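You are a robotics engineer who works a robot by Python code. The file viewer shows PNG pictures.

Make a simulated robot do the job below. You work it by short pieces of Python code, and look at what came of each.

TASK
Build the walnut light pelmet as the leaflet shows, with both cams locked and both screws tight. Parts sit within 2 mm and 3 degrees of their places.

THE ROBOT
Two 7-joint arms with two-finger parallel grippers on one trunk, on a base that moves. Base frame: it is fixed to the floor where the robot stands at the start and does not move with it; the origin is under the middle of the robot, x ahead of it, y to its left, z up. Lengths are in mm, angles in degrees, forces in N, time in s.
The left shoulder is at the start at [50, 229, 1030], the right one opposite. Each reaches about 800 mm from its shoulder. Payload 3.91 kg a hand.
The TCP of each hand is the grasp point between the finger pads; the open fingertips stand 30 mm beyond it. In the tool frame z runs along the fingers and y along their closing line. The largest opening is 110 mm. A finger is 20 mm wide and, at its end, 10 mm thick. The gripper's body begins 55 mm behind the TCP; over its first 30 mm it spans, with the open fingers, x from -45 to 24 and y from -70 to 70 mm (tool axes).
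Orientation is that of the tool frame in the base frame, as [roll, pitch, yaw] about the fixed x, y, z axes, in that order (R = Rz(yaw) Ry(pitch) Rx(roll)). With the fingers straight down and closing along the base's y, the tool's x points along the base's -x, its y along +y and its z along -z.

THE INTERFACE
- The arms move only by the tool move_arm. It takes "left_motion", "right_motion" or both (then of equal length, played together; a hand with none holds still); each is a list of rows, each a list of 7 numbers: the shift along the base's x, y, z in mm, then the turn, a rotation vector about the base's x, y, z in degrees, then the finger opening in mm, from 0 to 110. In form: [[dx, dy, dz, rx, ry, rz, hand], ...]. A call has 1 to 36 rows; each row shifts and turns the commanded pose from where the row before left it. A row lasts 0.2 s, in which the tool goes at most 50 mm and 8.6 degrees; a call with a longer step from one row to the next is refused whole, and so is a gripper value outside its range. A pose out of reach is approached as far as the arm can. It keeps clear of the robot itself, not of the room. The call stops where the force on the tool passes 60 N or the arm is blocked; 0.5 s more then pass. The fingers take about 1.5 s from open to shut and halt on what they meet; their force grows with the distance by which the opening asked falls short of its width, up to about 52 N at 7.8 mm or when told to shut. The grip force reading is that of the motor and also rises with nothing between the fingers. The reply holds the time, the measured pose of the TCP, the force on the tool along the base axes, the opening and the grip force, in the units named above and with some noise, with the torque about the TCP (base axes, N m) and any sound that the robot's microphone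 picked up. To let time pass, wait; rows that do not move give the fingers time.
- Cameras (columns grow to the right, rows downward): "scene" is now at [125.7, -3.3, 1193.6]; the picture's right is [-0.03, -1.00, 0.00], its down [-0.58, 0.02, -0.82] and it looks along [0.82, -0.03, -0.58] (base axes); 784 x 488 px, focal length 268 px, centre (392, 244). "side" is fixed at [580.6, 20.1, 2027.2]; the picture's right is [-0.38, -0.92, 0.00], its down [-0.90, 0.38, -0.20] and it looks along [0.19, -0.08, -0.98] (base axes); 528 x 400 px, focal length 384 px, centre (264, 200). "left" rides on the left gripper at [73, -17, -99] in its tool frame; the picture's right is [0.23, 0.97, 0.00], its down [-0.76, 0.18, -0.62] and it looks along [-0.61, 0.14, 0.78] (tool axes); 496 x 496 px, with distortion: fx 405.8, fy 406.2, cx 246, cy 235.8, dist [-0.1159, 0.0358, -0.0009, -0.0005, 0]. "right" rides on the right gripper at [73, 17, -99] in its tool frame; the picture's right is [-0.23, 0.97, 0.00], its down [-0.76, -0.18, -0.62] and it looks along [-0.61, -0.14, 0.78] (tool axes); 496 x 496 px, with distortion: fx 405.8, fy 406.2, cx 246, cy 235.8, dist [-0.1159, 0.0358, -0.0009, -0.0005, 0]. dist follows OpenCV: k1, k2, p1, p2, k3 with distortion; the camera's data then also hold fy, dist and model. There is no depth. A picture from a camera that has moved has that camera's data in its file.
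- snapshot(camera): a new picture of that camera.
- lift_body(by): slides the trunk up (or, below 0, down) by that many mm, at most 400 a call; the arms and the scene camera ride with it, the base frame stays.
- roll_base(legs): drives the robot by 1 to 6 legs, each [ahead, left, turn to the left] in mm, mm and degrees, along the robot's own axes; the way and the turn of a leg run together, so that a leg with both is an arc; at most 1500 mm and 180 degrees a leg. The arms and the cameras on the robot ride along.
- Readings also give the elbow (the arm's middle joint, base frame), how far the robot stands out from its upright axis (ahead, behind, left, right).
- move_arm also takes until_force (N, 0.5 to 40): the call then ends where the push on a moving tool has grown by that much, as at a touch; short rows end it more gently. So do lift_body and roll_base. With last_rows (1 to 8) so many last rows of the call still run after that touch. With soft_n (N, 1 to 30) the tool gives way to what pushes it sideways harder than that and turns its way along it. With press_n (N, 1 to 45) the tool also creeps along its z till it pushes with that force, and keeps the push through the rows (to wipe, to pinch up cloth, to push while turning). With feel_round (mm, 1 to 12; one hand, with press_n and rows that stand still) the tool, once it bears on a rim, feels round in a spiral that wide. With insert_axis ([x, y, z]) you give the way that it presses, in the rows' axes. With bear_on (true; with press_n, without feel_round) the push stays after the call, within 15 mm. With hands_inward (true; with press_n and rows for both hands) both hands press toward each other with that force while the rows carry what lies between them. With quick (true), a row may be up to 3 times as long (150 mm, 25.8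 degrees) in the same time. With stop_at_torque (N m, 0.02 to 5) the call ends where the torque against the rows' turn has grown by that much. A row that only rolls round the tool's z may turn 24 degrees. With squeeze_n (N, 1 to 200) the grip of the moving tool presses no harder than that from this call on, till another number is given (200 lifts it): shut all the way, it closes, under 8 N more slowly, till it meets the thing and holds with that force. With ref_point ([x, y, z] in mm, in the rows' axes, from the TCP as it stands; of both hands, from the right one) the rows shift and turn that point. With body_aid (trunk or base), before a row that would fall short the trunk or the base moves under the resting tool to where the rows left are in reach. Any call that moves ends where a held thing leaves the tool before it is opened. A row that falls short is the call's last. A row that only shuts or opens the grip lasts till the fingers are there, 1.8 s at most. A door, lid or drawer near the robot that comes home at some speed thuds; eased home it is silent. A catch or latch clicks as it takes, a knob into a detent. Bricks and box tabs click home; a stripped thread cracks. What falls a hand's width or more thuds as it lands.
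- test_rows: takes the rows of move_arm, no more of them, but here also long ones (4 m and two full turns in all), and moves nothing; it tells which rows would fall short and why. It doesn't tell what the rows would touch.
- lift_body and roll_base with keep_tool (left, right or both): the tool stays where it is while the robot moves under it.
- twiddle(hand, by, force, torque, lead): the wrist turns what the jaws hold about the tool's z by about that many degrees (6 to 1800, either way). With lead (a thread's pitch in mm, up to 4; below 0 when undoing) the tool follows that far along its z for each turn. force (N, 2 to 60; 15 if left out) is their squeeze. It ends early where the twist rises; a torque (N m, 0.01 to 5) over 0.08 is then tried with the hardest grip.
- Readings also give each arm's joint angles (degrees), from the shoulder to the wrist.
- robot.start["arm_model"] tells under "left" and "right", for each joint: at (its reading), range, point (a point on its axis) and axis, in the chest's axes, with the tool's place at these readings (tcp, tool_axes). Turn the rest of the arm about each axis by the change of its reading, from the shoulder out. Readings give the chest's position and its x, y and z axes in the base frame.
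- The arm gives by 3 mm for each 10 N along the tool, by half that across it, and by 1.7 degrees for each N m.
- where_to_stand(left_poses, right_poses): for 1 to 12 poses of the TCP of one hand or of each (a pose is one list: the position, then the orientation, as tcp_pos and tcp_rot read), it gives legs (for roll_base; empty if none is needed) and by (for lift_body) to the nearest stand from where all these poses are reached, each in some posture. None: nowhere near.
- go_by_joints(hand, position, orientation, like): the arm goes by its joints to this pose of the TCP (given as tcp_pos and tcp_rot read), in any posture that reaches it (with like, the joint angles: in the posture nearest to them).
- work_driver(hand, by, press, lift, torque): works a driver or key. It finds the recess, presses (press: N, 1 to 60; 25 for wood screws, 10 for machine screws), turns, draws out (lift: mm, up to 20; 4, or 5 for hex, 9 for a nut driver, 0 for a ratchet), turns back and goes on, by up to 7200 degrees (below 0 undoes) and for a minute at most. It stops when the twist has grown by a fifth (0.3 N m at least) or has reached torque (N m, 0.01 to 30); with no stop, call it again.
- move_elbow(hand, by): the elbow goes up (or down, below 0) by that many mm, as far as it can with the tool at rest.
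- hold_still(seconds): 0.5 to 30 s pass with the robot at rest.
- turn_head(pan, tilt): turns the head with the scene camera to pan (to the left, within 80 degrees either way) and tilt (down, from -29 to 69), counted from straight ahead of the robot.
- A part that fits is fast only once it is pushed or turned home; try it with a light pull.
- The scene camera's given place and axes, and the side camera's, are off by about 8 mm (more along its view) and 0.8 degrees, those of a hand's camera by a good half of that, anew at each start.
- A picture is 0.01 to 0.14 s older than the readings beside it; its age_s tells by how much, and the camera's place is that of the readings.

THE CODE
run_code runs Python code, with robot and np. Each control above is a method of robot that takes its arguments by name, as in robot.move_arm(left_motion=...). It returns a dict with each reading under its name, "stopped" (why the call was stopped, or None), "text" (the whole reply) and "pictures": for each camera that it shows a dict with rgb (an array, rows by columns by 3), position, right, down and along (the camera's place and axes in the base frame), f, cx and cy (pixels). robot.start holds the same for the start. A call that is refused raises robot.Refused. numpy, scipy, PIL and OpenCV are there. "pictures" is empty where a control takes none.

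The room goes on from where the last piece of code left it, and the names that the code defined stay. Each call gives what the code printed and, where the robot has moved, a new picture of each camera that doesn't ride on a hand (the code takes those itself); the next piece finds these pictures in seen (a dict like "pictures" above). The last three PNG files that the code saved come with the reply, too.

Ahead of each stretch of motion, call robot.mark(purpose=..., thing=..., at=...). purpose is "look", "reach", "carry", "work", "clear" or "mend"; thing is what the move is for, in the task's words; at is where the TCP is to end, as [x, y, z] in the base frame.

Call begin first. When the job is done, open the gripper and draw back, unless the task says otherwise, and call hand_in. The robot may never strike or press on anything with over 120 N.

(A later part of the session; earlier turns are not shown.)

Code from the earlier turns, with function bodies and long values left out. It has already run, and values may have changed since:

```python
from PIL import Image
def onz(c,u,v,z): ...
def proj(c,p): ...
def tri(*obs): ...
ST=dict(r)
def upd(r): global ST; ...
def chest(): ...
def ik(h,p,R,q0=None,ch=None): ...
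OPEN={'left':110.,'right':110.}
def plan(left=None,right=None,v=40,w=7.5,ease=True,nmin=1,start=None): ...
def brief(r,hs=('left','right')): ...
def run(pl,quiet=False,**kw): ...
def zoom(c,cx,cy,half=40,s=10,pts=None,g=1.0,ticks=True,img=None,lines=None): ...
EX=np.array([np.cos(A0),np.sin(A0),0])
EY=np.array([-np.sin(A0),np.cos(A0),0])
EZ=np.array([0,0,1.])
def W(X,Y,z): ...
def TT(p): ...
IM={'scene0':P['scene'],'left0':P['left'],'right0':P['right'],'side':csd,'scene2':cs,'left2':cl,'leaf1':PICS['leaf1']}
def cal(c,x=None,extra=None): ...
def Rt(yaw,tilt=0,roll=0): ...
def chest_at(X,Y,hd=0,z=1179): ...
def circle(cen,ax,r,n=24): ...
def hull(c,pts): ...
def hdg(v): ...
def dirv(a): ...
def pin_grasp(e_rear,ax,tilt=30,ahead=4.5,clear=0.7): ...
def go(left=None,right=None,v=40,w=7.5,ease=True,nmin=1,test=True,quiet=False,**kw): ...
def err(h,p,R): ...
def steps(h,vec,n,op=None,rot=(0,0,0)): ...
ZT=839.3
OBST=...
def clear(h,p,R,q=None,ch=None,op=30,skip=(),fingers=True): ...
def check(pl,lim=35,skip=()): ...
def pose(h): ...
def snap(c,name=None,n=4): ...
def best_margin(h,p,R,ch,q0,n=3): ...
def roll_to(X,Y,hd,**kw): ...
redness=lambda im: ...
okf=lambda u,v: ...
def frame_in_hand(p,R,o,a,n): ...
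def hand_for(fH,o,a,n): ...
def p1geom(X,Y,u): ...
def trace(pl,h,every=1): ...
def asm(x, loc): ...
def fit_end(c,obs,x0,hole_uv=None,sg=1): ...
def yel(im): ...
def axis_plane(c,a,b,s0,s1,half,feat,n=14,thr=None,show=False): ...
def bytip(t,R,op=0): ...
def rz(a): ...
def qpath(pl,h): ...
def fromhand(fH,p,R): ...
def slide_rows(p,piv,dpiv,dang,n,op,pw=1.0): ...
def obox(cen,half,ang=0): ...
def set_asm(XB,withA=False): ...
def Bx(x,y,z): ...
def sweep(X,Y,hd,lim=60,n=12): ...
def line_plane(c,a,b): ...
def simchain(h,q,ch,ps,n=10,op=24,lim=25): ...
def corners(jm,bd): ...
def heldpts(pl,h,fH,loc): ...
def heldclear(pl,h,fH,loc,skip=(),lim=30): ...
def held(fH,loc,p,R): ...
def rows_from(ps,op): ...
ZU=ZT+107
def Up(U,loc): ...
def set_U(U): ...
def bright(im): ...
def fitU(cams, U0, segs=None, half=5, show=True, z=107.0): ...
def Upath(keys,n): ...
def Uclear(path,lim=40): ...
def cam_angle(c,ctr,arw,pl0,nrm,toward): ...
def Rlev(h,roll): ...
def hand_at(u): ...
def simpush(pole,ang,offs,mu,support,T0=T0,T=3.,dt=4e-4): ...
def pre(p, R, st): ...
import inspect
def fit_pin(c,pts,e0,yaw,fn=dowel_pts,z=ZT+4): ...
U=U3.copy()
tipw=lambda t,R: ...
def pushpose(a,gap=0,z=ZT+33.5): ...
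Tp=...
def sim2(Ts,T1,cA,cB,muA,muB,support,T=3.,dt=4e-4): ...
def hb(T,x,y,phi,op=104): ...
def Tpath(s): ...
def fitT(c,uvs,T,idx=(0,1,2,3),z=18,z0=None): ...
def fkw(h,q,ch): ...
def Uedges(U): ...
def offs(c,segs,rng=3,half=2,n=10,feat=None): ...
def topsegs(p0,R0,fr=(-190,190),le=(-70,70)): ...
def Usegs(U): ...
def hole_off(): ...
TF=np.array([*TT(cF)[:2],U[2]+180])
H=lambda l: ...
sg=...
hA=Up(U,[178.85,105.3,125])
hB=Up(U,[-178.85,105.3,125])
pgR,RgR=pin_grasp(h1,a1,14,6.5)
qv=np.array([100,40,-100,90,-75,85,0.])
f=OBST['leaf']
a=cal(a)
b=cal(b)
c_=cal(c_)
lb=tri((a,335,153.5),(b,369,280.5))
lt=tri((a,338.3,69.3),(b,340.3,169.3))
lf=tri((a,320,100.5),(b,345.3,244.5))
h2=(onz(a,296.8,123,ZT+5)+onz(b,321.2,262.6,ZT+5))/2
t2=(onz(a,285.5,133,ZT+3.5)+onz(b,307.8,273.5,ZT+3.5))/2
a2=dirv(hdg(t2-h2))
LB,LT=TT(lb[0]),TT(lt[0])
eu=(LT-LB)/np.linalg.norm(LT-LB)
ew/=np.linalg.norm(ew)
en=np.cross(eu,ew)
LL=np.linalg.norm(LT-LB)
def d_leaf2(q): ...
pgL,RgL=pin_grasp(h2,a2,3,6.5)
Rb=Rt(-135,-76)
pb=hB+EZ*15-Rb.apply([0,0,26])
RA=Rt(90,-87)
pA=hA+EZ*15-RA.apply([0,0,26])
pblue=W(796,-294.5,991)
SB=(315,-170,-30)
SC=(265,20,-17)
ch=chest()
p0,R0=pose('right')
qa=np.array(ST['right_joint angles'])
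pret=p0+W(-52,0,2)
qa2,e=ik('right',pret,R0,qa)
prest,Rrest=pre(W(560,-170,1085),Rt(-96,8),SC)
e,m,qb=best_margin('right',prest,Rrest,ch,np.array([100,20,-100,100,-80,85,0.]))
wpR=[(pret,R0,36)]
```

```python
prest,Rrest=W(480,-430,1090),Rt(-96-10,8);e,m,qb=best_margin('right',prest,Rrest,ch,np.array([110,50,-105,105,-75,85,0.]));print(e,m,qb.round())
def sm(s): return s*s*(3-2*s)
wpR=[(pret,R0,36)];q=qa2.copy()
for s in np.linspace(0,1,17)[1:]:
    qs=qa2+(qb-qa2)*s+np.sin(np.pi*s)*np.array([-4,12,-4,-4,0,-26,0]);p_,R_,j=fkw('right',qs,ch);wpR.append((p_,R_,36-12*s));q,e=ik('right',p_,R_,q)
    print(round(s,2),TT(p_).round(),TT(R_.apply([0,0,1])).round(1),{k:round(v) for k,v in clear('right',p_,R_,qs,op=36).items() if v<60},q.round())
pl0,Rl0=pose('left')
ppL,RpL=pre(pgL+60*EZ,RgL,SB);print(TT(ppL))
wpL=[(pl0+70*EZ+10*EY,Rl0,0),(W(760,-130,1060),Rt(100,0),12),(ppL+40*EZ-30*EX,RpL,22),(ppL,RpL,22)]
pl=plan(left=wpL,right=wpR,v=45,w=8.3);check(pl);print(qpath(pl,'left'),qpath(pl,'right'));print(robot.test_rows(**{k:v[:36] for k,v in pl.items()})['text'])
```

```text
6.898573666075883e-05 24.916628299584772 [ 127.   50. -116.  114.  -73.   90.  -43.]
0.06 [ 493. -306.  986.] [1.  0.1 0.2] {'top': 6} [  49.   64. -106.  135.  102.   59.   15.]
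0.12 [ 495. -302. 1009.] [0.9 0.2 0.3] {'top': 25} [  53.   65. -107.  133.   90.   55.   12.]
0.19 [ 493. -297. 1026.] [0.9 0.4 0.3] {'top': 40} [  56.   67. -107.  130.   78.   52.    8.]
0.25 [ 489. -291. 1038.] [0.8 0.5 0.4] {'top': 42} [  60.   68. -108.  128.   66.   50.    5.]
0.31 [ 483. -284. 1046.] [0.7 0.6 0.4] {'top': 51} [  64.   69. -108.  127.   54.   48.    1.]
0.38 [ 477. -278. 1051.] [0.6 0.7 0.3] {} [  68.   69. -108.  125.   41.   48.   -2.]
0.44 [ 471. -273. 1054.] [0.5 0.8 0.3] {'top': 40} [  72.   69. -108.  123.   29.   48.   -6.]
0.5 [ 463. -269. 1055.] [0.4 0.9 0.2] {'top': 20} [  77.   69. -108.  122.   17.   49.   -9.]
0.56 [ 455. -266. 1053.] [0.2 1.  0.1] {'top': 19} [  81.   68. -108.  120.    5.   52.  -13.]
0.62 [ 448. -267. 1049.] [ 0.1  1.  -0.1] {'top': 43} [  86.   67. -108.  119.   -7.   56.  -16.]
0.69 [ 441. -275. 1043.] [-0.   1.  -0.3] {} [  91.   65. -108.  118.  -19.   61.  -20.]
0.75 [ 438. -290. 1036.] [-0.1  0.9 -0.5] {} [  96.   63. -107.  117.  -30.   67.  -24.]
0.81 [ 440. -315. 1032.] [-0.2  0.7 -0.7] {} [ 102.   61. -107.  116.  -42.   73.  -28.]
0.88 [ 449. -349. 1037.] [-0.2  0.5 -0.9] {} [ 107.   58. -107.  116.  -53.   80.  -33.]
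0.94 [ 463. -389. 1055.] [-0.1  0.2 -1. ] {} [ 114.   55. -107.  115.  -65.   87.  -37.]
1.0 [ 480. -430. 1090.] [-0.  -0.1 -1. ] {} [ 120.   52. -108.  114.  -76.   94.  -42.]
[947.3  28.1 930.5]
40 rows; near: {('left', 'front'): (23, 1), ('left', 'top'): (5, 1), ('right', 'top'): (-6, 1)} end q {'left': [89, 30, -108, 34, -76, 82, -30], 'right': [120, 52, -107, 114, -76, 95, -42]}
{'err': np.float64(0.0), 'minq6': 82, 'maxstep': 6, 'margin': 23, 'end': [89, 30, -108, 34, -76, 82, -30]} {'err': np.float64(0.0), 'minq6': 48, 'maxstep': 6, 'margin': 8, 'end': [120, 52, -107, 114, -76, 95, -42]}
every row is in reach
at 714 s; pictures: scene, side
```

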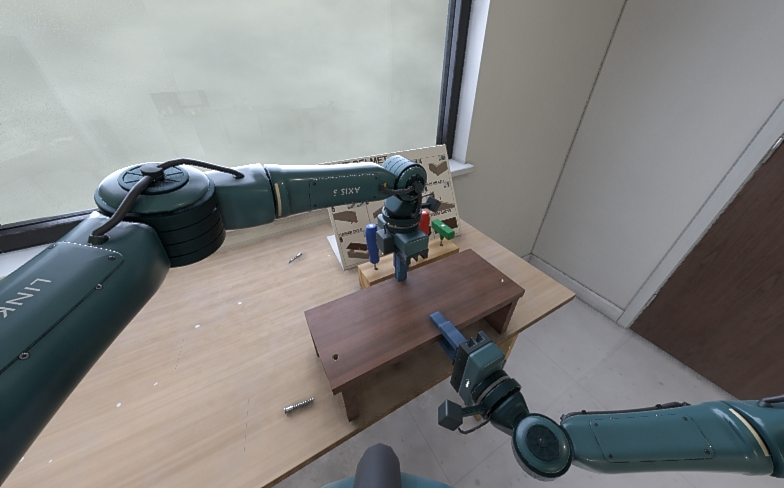

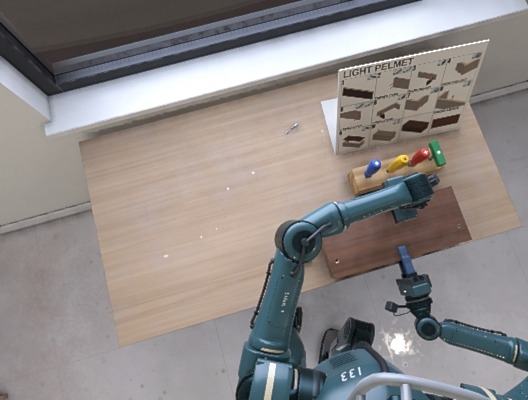

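```python
robot.mark(purpose='clear',thing='top board',at=[float(x) for x in p0+W(-62,0,0)])
rowsR=steps('right',[0,0,0],1,34)+[[*map(float,W(d,0,0)),0,0,0,34] for d in (-8,-18,-22,-14)]
rowsL=steps('left',[0,0,0],2,0)+[[0,0,float(d),0,0,0,0] for d in (10,14,16)]
r=upd(robot.move_arm(left_motion=rowsL,right_motion=rowsR));OPEN['right']=34;brief(r)
cr=cal(snap('right','R_top13',6));sd=cal(snap('side','T_top13',14));cs=cal(snap('scene','S_top13',14))
print('scene');offs(cs,sg,rng=2.5);offs(cs,Usegs(U),rng=2.5)
Image.fromarray(zoom(cr,248,248,248,2,g=.7,lines=[proj(cr,Tp(TF,[[x,-80,z] for x in np.linspace(-60,199.5,20)],ZU)) for z in (0,18)])).save('a.png')
Image.fromarray(zoom(cs,408,335,(125,105),5,g=.7)).save('b.png')
```

```text
t=717.4 stopped=None
 left: p=[643.3, -381.1, 1010.4] r=[179.9, -0.1, -96.5] F=[0.3, -1.1, -0.5] T=[0.0, -0.02, -0.01] open=0.0 grip=40.4 q=[99.6, 0.1, -102.6, 60.9, -75.4, 83.7, -4.1]
 right: p=[437.3, -356.8, 953.7] r=[89.9, 0.1, 83.4] F=[0.5, 0.7, -0.5] T=[0.04, 0.01, 0.0] open=34.0 grip=0.0 q=[43.2, 63.0, -105.8, 137.5, 110.8, 62.6, 20.0]
 >> left joints allow a turn about the tool's z of: [160.0, -180.0] | right joints allow a turn about the tool's z of: [150.0, -200.0] | stops so far: 1
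scene
   front L -0.04 +- 0.14
   front R -0.88 +- 1.63
   back L -0.22 +- 0.12
   back R -0.94 +- 0.21
   right F 0.22 +- 0.17
   right B 0.25 +- 0.1
   left F 2.08 +- 0.53
   left B 1.96 +- 0.74
   A out 0.44 +- 0.22
   A in 0.34 +- 1.55
   B in -0.75 +- 0.23
   B out -0.8 +- 0.09
zoom origin 0 0 scale 2
zoom origin 283 230 scale 5
at 717 s; pictures: scene, side, a.png, b.png
```

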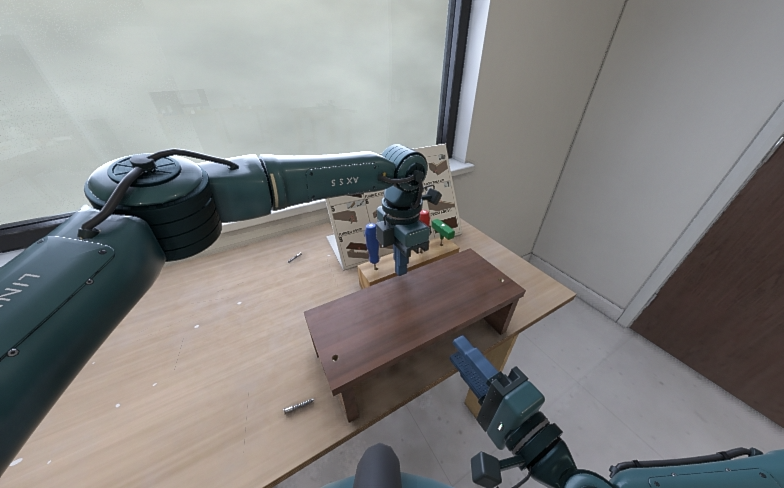

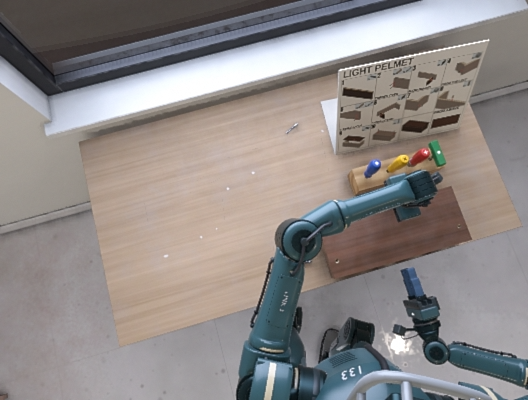

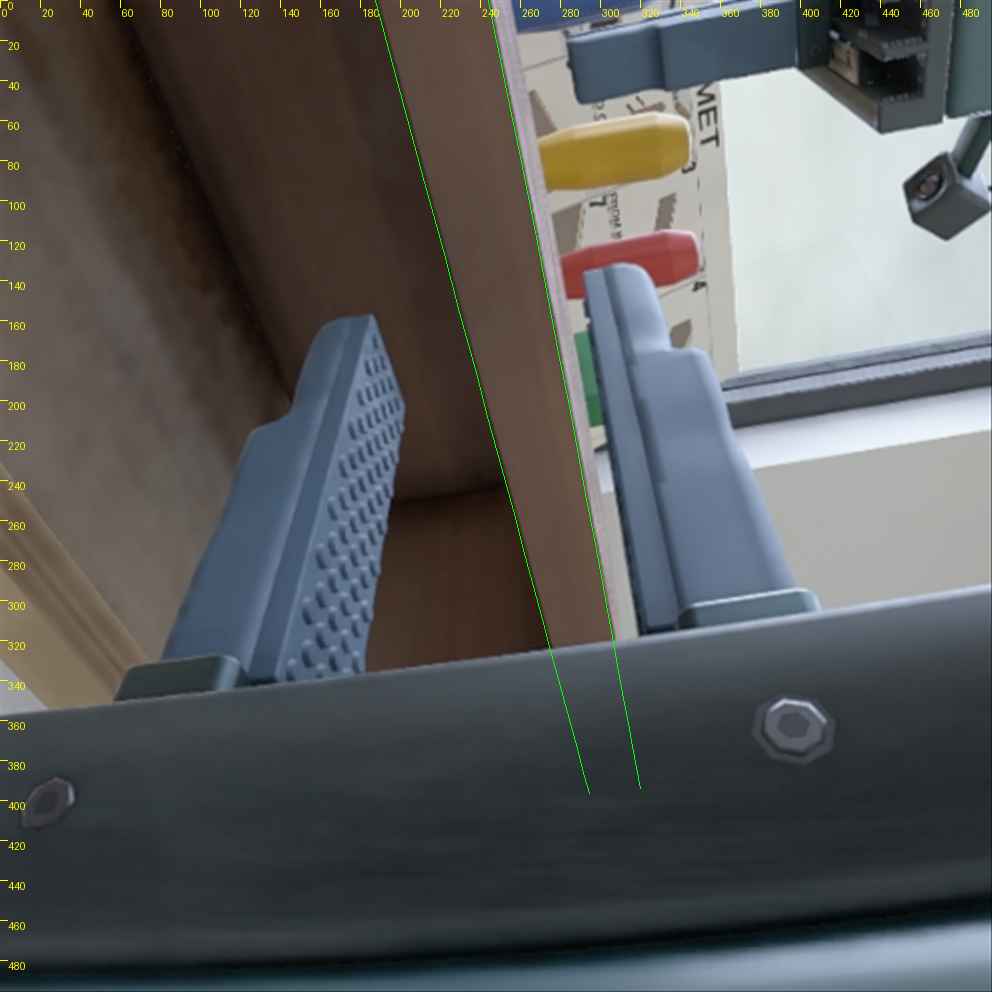

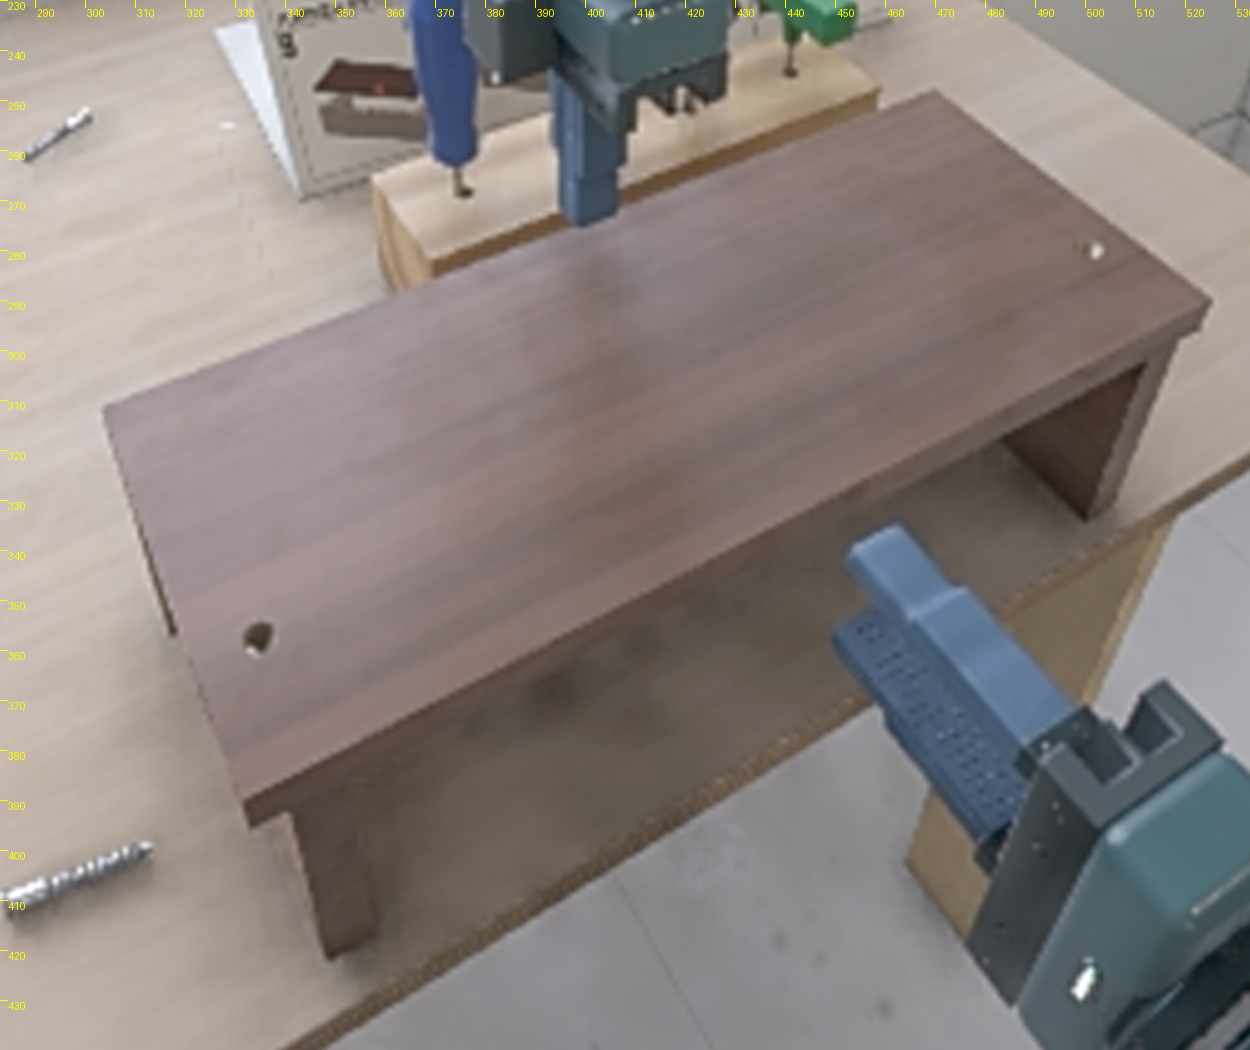

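```python
ch=chest();p0,R0=pose('right');qa2=np.array(ST['right_joint angles']);wpR=[]
for s in np.linspace(0,1,17)[1:]:
    qs=qa2+(qb-qa2)*s+np.sin(np.pi*s)*np.array([-4,12,-4,-4,0,-26,0]);p_,R_,j=fkw('right',qs,ch);wpR.append((p_+W(-6,-10,36)*np.sin(np.pi*s),R_,34-10*s))
pl0,Rl0=pose('left')
wpL=[(pl0+50*EZ+15*EY,Rl0,0),(W(760,-130,1060),Rt(100,0),12),(ppL+40*EZ-30*EX,RpL,22),(ppL,RpL,22)]
pl=plan(left=wpL,right=wpR,v=45,w=8.55);check(pl);qq=qpath(pl,'right');print(qpath(pl,'left'),qq);tt=robot.test_rows(**{k:v[:36] for k,v in pl.items()})['text'];print(tt)
```

```text
38 rows; near: {('left', 'top'): (20, 1), ('right', 'top'): (18, 3)} end q {'left': [89, 31, -108, 35, -77, 82, -30], 'right': [113, 53, -99, 114, -79, 99, -41]}
{'err': np.float64(0.0), 'minq6': 82, 'maxstep': 6, 'margin': 23, 'end': [89, 31, -108, 35, -77, 82, -30]} {'err': np.float64(0.0), 'minq6': 45, 'maxstep': 6, 'margin': 6, 'end': [113, 53, -99, 114, -79, 99, -41]}
every row is in reach
at 717 s; pictures: scene, side
```

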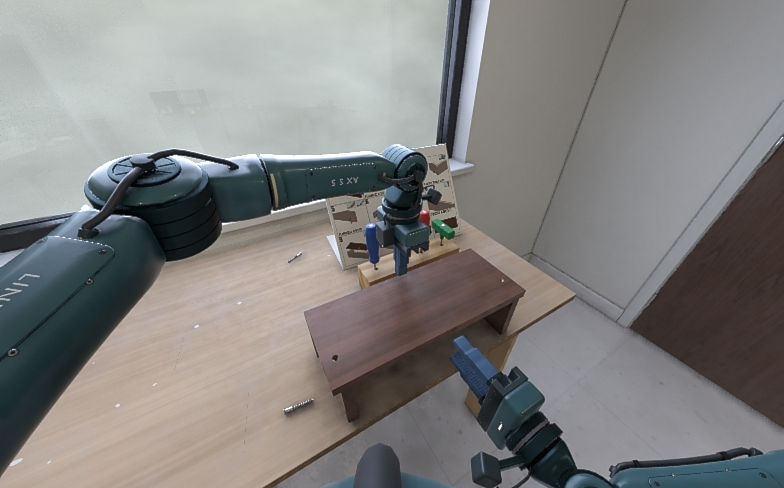

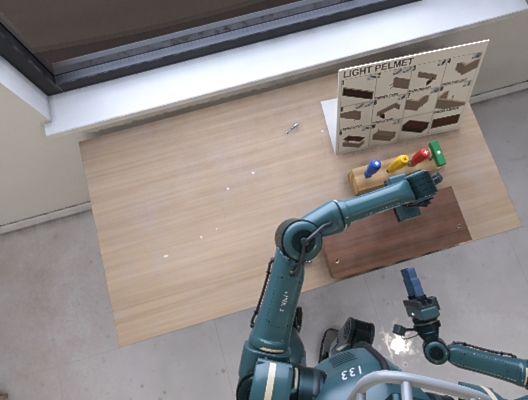

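```python
pl=plan(left=wpL,right=wpR[:-1],v=45,w=8.55);check(pl);n=len(pl['left_motion']);tt=robot.test_rows(**{k:v[:36] for k,v in pl.items()})['text'];print(tt)
if n<=36 and 'short' not in tt:
    robot.mark(purpose='reach',thing='screw',at=[float(x) for x in pgL])
    r=run(pl);err('left',ppL,RpL);err('right',*wpR[-2][:2])
    m=sweep(*SB)
    if not r['stopped'] and m>25:
        r=roll_to(*SB)
        cl=cal(snap('left','L_s2a',6));Image.fromarray(cl['rgb']).resize((992,992),Image.BICUBIC).save('a.png')
```

```text
36 rows; near: {('left', 'top'): (20, 1), ('right', 'top'): (18, 3)} end q {'left': [89, 31, -108, 35, -77, 82, -30], 'right': [107, 56, -98, 115, -67, 92, -36]}
every row is in reach
t=725.8 stopped=None
 left: p=[944.5, -78.8, 931.7] r=[179.8, 3.3, -66.4] F=[-0.5, -0.5, 0.6] T=[-0.01, 0.0, -0.02] open=22.2 grip=0.0 q=[89.9, 31.1, -108.6, 35.6, -76.2, 82.2, -29.7]
 right: p=[414.1, -442.2, 1060.9] r=[-169.6, -6.6, 60.0] F=[0.1, 0.3, 0.9] T=[-0.01, 0.02, 0.01] open=24.4 grip=0.1 q=[107.6, 56.6, -98.7, 115.0, -66.5, 92.3, -35.9]
 >> left joints allow a turn about the tool's z of: [140.0, -200.0] | right joints allow a turn about the tool's z of: [220.0, -140.0] | stops so far: 1
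left err T [0.13, 1.28, 0.98] rot [0.18, 0.33, -0.32]
right err T [-0.89, -0.16, 0.54] rot [0.03, -0.02, 0.15]
sweep {('left', 'leaf'): (40, 1.0)}
t=727.5 stopped=None
 left: p=[1008.9, -265.3, 932.2] r=[179.8, 3.3, -69.7] F=[-0.3, 0.5, -0.2] T=[-0.01, 0.04, 0.03] open=22.2 grip=0.1 q=[89.9, 31.1, -108.6, 35.6, -76.2, 82.2, -29.7]
 right: p=[459.1, -598.9, 1058.7] r=[-169.6, -6.7, 56.7] F=[-0.1, -0.5, 0.2] T=[0.03, 0.04, 0.01] open=24.4 grip=0.1 q=[107.6, 56.7, -98.7, 115.0, -66.5, 92.3, -35.9]
 >> stops so far: 1
base (array([ 311.4, -173.8]), -30.200000000000003)
at 728 s; pictures: scene, side, a.png
```

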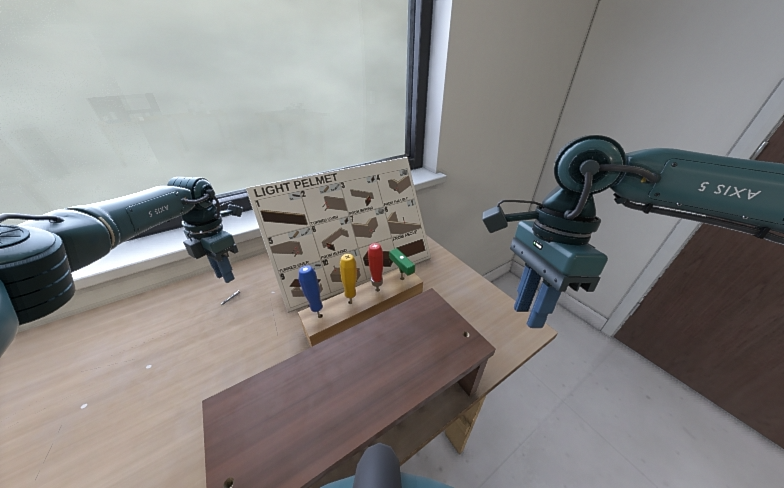

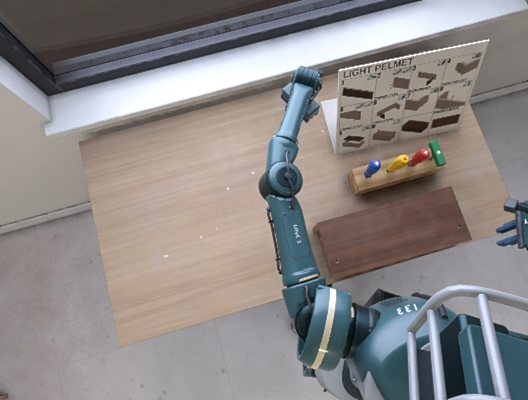

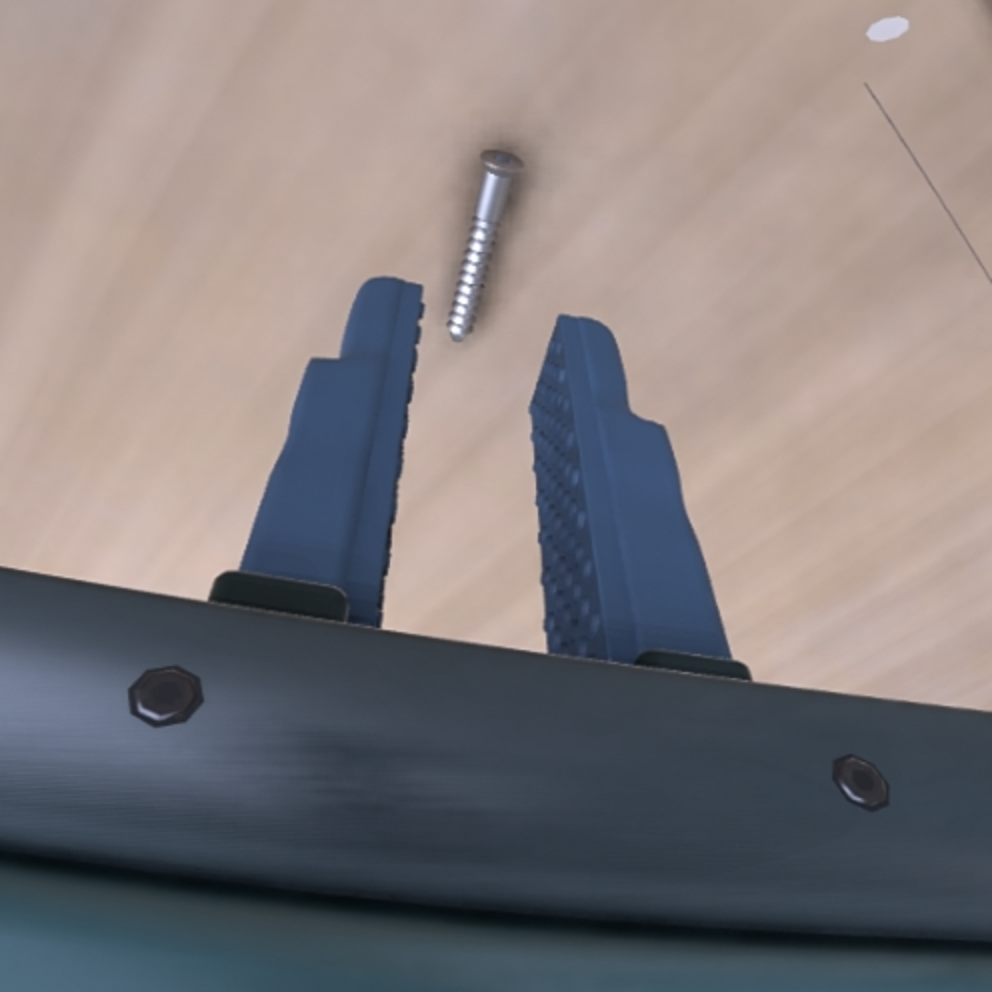

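```python
def screw_pts(e,ax): 
    e=np.array(e);return np.vstack([circle(e,ax,5),circle(e+ax*1,ax,5),circle(e+ax*46,ax,3.4),circle(e+ax*50,ax,1.0)])
def screw_lines(c,e,ax):
    e=np.array(e);return [proj(c,circle(e,ax,5)),hull(c,np.vstack([circle(e+ax*2.5,ax,3.5),circle(e+ax*46,ax,3.4),circle(e+ax*50,ax,1.0)]))]
h2=onz(cl,250.7,80.6,ZT+5);t2=onz(cl,228.8,169.3,ZT+3.4);print(TT(h2),TT(t2),np.linalg.norm(h2-t2),hdg(t2-h2));ax2=(t2-h2)/np.linalg.norm(t2-h2)
Image.fromarray(zoom(cl,240,122,(40,58),9,g=.9)).save('a.png')
Image.fromarray(zoom(cl,240,122,(40,58),9,g=.9,lines=screw_lines(cl,h2,ax2))).save('b.png')
```

```text
[1036.7 -159.2  844.3] [1014.6 -115.4  842.7] 49.06653431839304 116.74717713199517
zoom origin 200 64 scale 9
zoom origin 200 64 scale 9
at 728 s; pictures: a.png, b.png
```

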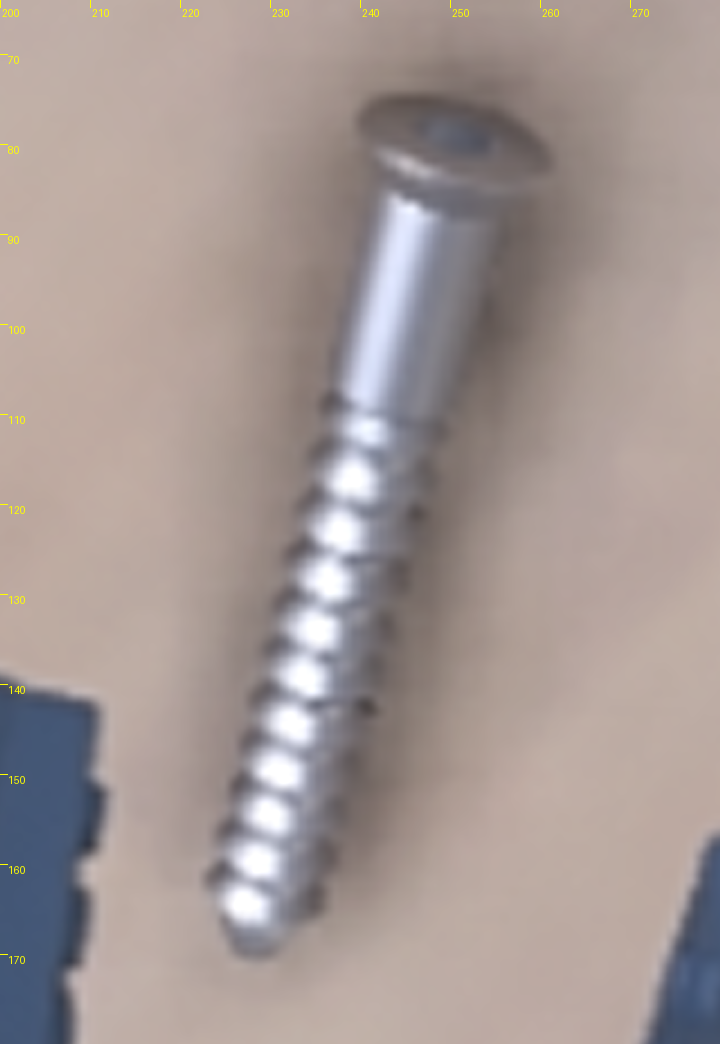

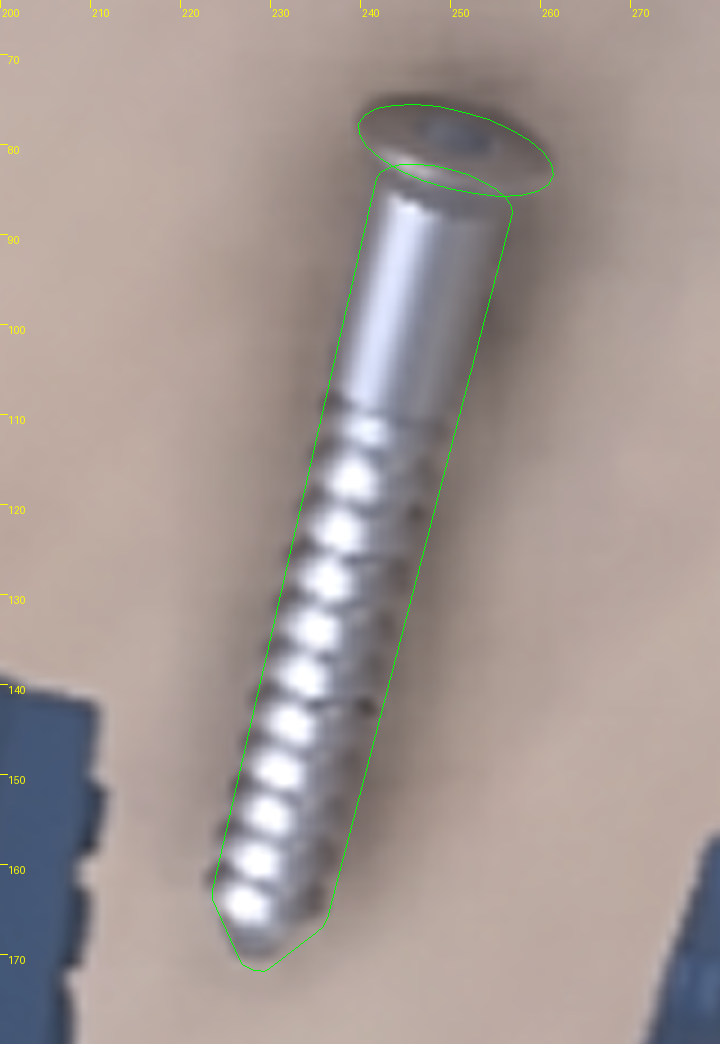

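```python
h2=onz(cl,250.5,79.7,ZT+5);t2=onz(cl,228.4,169.5,ZT+3.4);ax2=(t2-h2)/np.linalg.norm(t2-h2);a2=dirv(hdg(ax2))
pgL,RgL=pin_grasp(h2,a2,4,5.5);print(TT(pgL))
r=go(left=[(pgL+9*EZ,RgL,20)],v=18,nmin=4);err('left',pgL+9*EZ,RgL)
cl=cal(snap('left','L_s2b',6));uv=proj(cl,h2+22*ax2)
Image.fromarray(zoom(cl,uv[0],uv[1],(55,70),7,g=.9,lines=screw_lines(cl,h2,ax2))).save('a.png')
```

```text
[1031.  -147.5  870.6]
t=728.9 stopped=None
 left: p=[1005.9, -265.5, 881.4] r=[-179.9, 3.9, -69.7] F=[0.6, -0.1, -0.1] T=[0.0, 0.0, -0.02] open=20.2 grip=0.1 q=[84.0, 28.4, -108.3, 30.7, -76.3, 78.2, -31.4]
 >> left joints allow a turn about the tool's z of: [140.0, -200.0] | stops so far: 1
left err T [-0.39, -1.89, 1.32] rot [-0.06, -0.04, 0.07]
zoom origin 177 109 scale 7
at 729 s; pictures: scene, side, a.png
```

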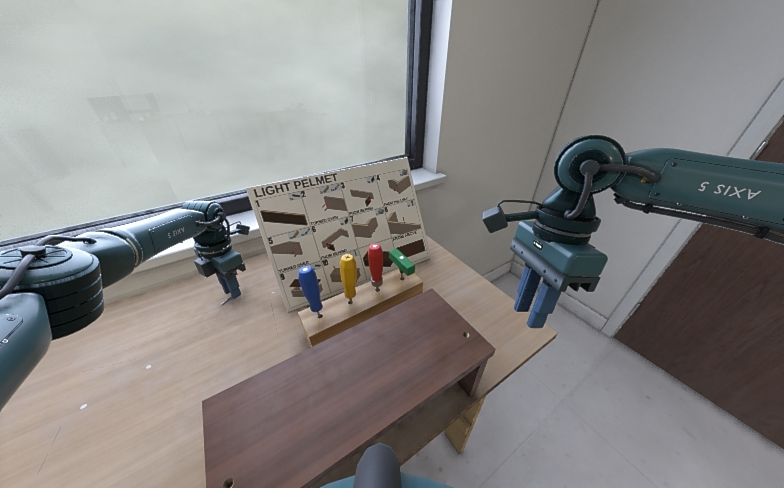

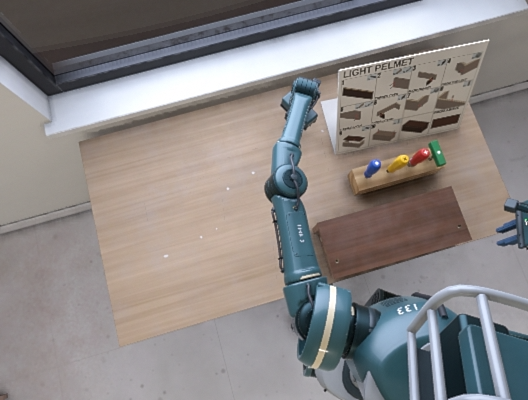

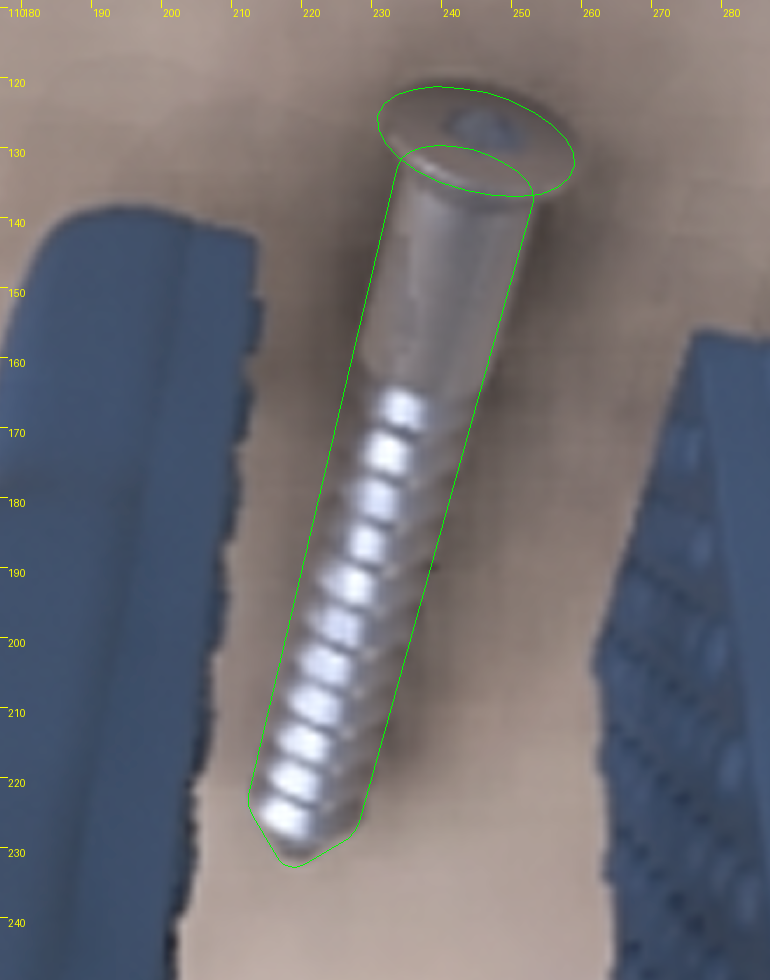

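```python
p0,R0=pose('left');d=pgL-p0;d[2]=0
rows=steps('left',d-7*EZ,2,16)+steps('left',-8*EZ,5,16)
r=upd(robot.move_arm(left_motion=rows,until_force=3));OPEN['left']=16;brief(r,['left']);p0,R0=pose('left');print(TT(p0),TT(pgL),'ahead err',(p0-pgL)@a2)
if r['stopped'] and abs(p0[2]-pgL[2])<2.5:
    d=pgL-p0;d[2]=0;d=d*0.5+0.2*EZ
    r=upd(robot.move_arm(left_motion=steps('left',d,1,12)+steps('left',[0,0,0],2,0),squeeze_n=40));OPEN['left']=0;brief(r,['left'])
    p0,R0=pose('left');print(TT(p0),R0.inv().apply(h2-p0),R0.inv().apply(ax2))
    cl=cal(snap('left','L_s2c',6));uv=proj(cl,h2+22*ax2)
    Image.fromarray(zoom(cl,uv[0],uv[1],(55,70),7,g=.8,lines=screw_lines(cl,h2,ax2))).save('a.png')
```

```text
t=730.8 stopped=stopped in row 7 (left hand): the force on the tool changed by as much as was asked; the commanded pose now lies on the row's line, as far along as the tool got
 left: p=[1007.9, -261.2, 870.7] r=[179.9, 4.1, -69.7] F=[-0.4, 0.0, 0.8] T=[0.0, 0.02, -0.03] open=15.9 grip=0.1 q=[82.6, 27.7, -108.1, 28.6, -76.2, 77.5, -32.7]
 >> left joints allow a turn about the tool's z of: [140.0, -200.0] | stops so far: 1 | stopped in row 7 (left hand): the force on the tool changed by as much as was asked; the commanded pose now lies on the row's line, as far along as the tool got
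[1030.9 -145.5  870.8] [1031.  -147.5  870.6] ahead err 1.8242602533724082
t=731.6 stopped=None
 left: p=[1006.9, -261.5, 870.1] r=[179.9, 4.1, -69.7] F=[0.1, 0.1, -0.1] T=[0.01, -0.02, -0.01] open=5.5 grip=51.5 q=[82.7, 27.8, -108.1, 28.9, -76.3, 77.4, -32.4]
 >> left joints allow a turn about the tool's z of: [140.0, -200.0] | stops so far: 1
[1030.3 -146.2  870.1] [16.7 -0.  24.7] [-1.  -0.   0.1]
zoom origin 181 120 scale 7
at 732 s; pictures: scene, side, a.png
```

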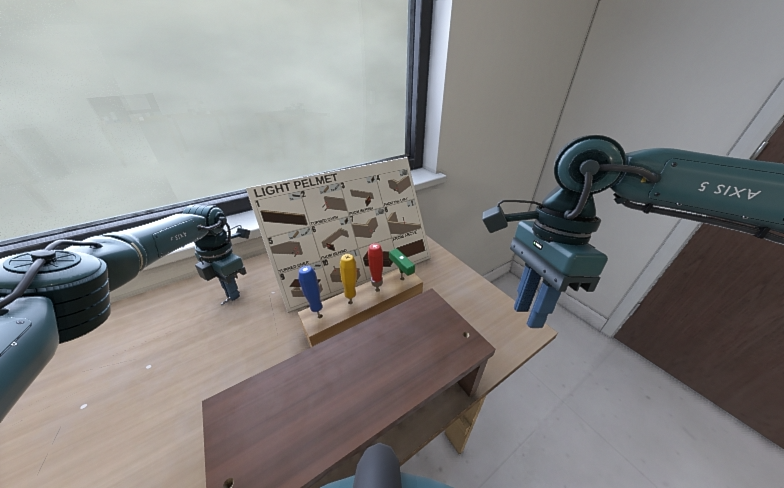

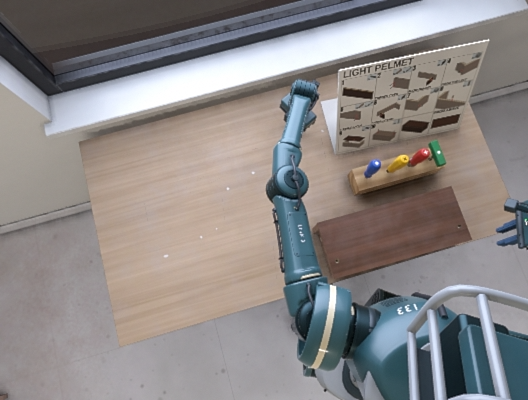

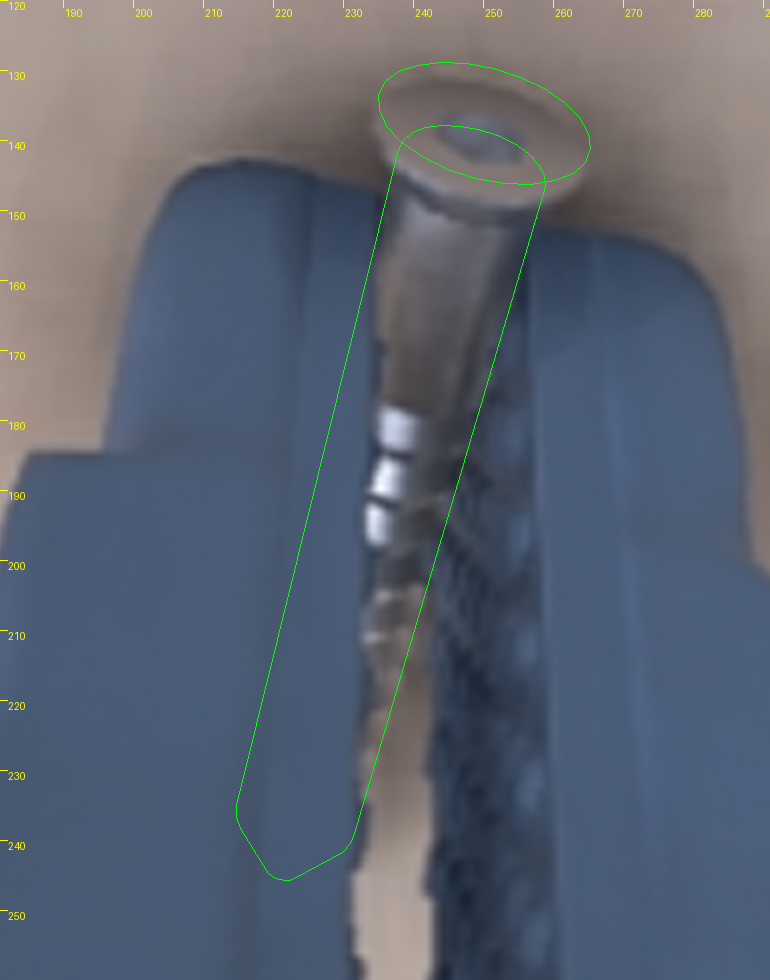

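```python
hd2=onz(cl,249.7,139.8,ZT+5);SH_L=R0.inv().apply(hd2-p0);SH_L[1]=0;SA_L=R0.inv().apply(ax2);SA_L[1]=0;SA_L/=np.linalg.norm(SA_L);ST_L=SH_L+50*SA_L
tiltL=-np.degrees(np.arccos(SA_L[2]));print(SH_L,SA_L,ST_L,tiltL,Rt(90,tiltL).apply(SA_L))
hA=(hA+onz(IM['S_top13'] if False else cal(IM['S_top13']),334.7,357.3,ZU+18))/2;print(TT(hA))
for SC in [(265,20,-17),(265,-10,-20)]:
  c2=chest_at(*SC)
  for yw in (55,70,110,125,140):
    Ri=Rt(yw,tiltL);pi_=hA+3*EZ-Ri.apply(ST_L)
    ps=[('0',(W(900,150,1000),Rt(125,-5))),('mid',(W(720,20,1040),Rt(yw,-50))),('look',(pi_+dirv(yw)*35+15*EZ,Ri)),('ins',(pi_-24*EZ,Ri))]
    q_,e=ik('left',*ps[0][1],np.array(ST['left_joint angles']),c2)
    print(SC,yw);simchain('left',q_,c2,ps,op=10)
```

```text
[15.8  0.  24.8] [-1.   0.   0.1] [-33.9   0.   29.9] -84.1056217186443 [ 0. -0. -1.]
[ 577.8 -124.6  964.3]
(265, 20, -17) 55
mid err 0.0 margin 37 minq6 70 [84, 53, -85, 97, -47, 71, -72] elbow [641, 392, 1159] {}
look err 0.0 margin 37 minq6 49 [59, 46, -77, 107, -28, 49, -89] elbow [631, 366, 1064] {}
ins err 0.0 margin 37 minq6 45 [55, 40, -80, 104, -31, 45, -92] elbow [632, 341, 1040] {'front': 10, 'A': 21, 'top': 3}
(265, 20, -17) 70
mid err 0.0 margin 37 minq6 57 [85, 59, -87, 107, -52, 57, -58] elbow [622, 419, 1165] {}
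look err 0.0 margin 23 minq6 28 [53, 54, -75, 121, -34, 28, -85] elbow [604, 404, 1062] {}
ins err 0.0 margin 24 minq6 25 [50, 46, -78, 116, -37, 25, -88] elbow [610, 374, 1034] {'A': 21, 'top': 3}
(265, 20, -17) 110
mid err 0.0 margin 15 minq6 36 [94, 66, -98, 129, -104, 36, 16] elbow [596, 447, 1186] {}
look err 15.3 margin 0 minq6 31 [-5, 31, -41, 144, -164, 33, 5] elbow [416, 366, 905] {}
ins err 8.2 margin 0 minq6 31 [-5, 24, -42, 137, -164, 31, -1] elbow [402, 339, 891] {'A': 21, 'top': 3}
(265, 20, -17) 125
mid err 0.0 margin 9 minq6 46 [93, 64, -98, 135, -127, 46, 49] elbow [606, 437, 1186] {}
look err 33.2 margin 0 minq6 36 [-38, -8, -35, 144, -164, 36, -41] elbow [196, 221, 929] {}
ins err 12.3 margin 0 minq6 34 [-34, -9, -33, 137, -162, 34, -41] elbow [215, 213, 916] {'A': 21, 'top': 3}
(265, 20, -17) 140
mid err 0.0 margin 6 minq6 57 [94, 58, -99, 138, -139, 62, 72] elbow [627, 412, 1189] {}
look err 29.6 margin 0 minq6 66 [116, -23, -133, 143, -158, 115, 158] elbow [586, 21, 1291] {}
ins err 20.0 margin 0 minq6 99 [107, -23, -139, 134, -164, 115, 155] elbow [601, 17, 1246] {'A': 21, 'top': 3}
(265, -10, -20) 55
mid err 0.0 margin 36 minq6 71 [86, 63, -88, 102, -44, 71, -75] elbow [630, 385, 1169] {}
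look err 0.0 margin 32 minq6 49 [61, 56, -82, 112, -21, 49, -96] elbow [632, 363, 1091] {}
ins err 0.0 margin 32 minq6 44 [58, 50, -84, 110, -23, 44, -100] elbow [638, 338, 1066] {'front': 10, 'A': 21, 'top': 3}
(265, -10, -20) 70
mid err 0.0 margin 34 minq6 58 [88, 69, -90, 110, -49, 58, -62] elbow [608, 410, 1173] {}
look err 0.0 margin 19 minq6 28 [55, 64, -80, 125, -21, 28, -98] elbow [602, 400, 1094] {}
ins err 0.0 margin 19 minq6 24 [51, 56, -82, 121, -23, 24, -102] elbow [614, 369, 1063] {'A': 21, 'top': 3}
(265, -10, -20) 110
mid err 0.0 margin 11 minq6 36 [96, 78, -100, 133, -98, 36, 8] elbow [572, 440, 1184] {}
look err 35.2 margin 0 minq6 20 [-11, 41, -35, 144, -164, 20, 9] elbow [427, 381, 938] {}
ins err 28.5 margin 0 minq6 21 [-12, 32, -36, 141, -164, 26, 2] elbow [405, 348, 913] {'A': 21, 'top': 3}
(265, -10, -20) 125
mid err 0.0 margin 5 minq6 44 [95, 76, -100, 139, -124, 44, 42] elbow [580, 434, 1184] {}
look err 58.3 margin 0 minq6 24 [-38, 3, -31, 144, -164, 24, -31] elbow [225, 257, 925] {}
ins err 35.5 margin 0 minq6 25 [-35, 0, -29, 142, -164, 30, -31] elbow [233, 237, 916] {'A': 21, 'top': 3}
(265, -10, -20) 140
mid err 0.0 margin 1 minq6 56 [95, 70, -100, 143, -138, 59, 68] elbow [604, 413, 1186] {}
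look err 63.0 margin 0 minq6 73 [117, -23, -136, 144, -155, 115, 163] elbow [585, -25, 1293] {}
ins err 40.7 margin 0 minq6 99 [110, -23, -145, 140, -163, 115, 164] elbow [598, -28, 1261] {'A': 21, 'top': 3}
at 732 s; pictures: none, as the robot has not moved
```

```python
SC=(265,20,-17)
robot.mark(purpose='carry',thing='screw',at=[float(x) for x in hA+30*EZ])
wp=[(p0+W(-6,6,50),R0,0),(W(930,-70,990),Rt(108,-12),0)]
pl=plan(left=wp,v=40,w=7);check(pl);print(qpath(pl,'left'))
r=run(pl);m=sweep(*SC)
if not r['stopped'] and m>25 and r['left_opening']>4:
    r=roll_to(*SC)
    cl=cal(snap('left','L_s2d',6));p0,R0=pose('left');uv=proj(cl,p0+R0.apply(SH_L+22*SA_L))
    Image.fromarray(zoom(cl,uv[0],uv[1],(55,70),7,g=.8,lines=screw_lines(cl,p0+R0.apply(SH_L),R0.apply(SA_L)))).save('a.png')
```

```text
6 rows; near: {('left', 'table'): (17, 1)} end q {'left': [102, 71, -105, 93, -82, 74, -21]}
{'err': np.float64(0.0), 'minq6': 74, 'maxstep': 20, 'margin': 27, 'end': [102, 71, -105, 93, -82, 74, -21]}
t=733.2 stopped=None
 left: p=[915.4, -174.8, 988.9] r=[-180.0, -11.8, -78.4] F=[-0.6, 0.7, -0.1] T=[-0.02, 0.02, 0.02] open=5.5 grip=51.3 q=[101.1, 70.9, -104.9, 93.1, -82.4, 74.4, -20.9]
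 >> left joints allow a turn about the tool's z of: [150.0, -190.0] | stops so far: 1
sweep {}
t=735.4 stopped=None
 left: p=[868.0, 165.2, 989.7] r=[-179.7, -12.1, -65.1] F=[0.0, -0.4, -0.5] T=[-0.04, 0.01, -0.02] open=5.5 grip=51.0 q=[101.1, 71.2, -104.8, 93.5, -82.6, 74.0, -20.8]
 right: p=[520.7, -353.9, 1059.6] r=[-169.4, -6.6, 70.0] F=[-0.3, -0.4, -0.5] T=[0.02, -0.02, -0.02] open=24.4 grip=0.0 q=[107.6, 56.6, -98.7, 115.0, -66.5, 92.3, -35.9]
 >> stops so far: 1
base (array([267.9,  22.1]), -17.3)
zoom origin 180 122 scale 7
at 735 s; pictures: scene, side, a.png
```

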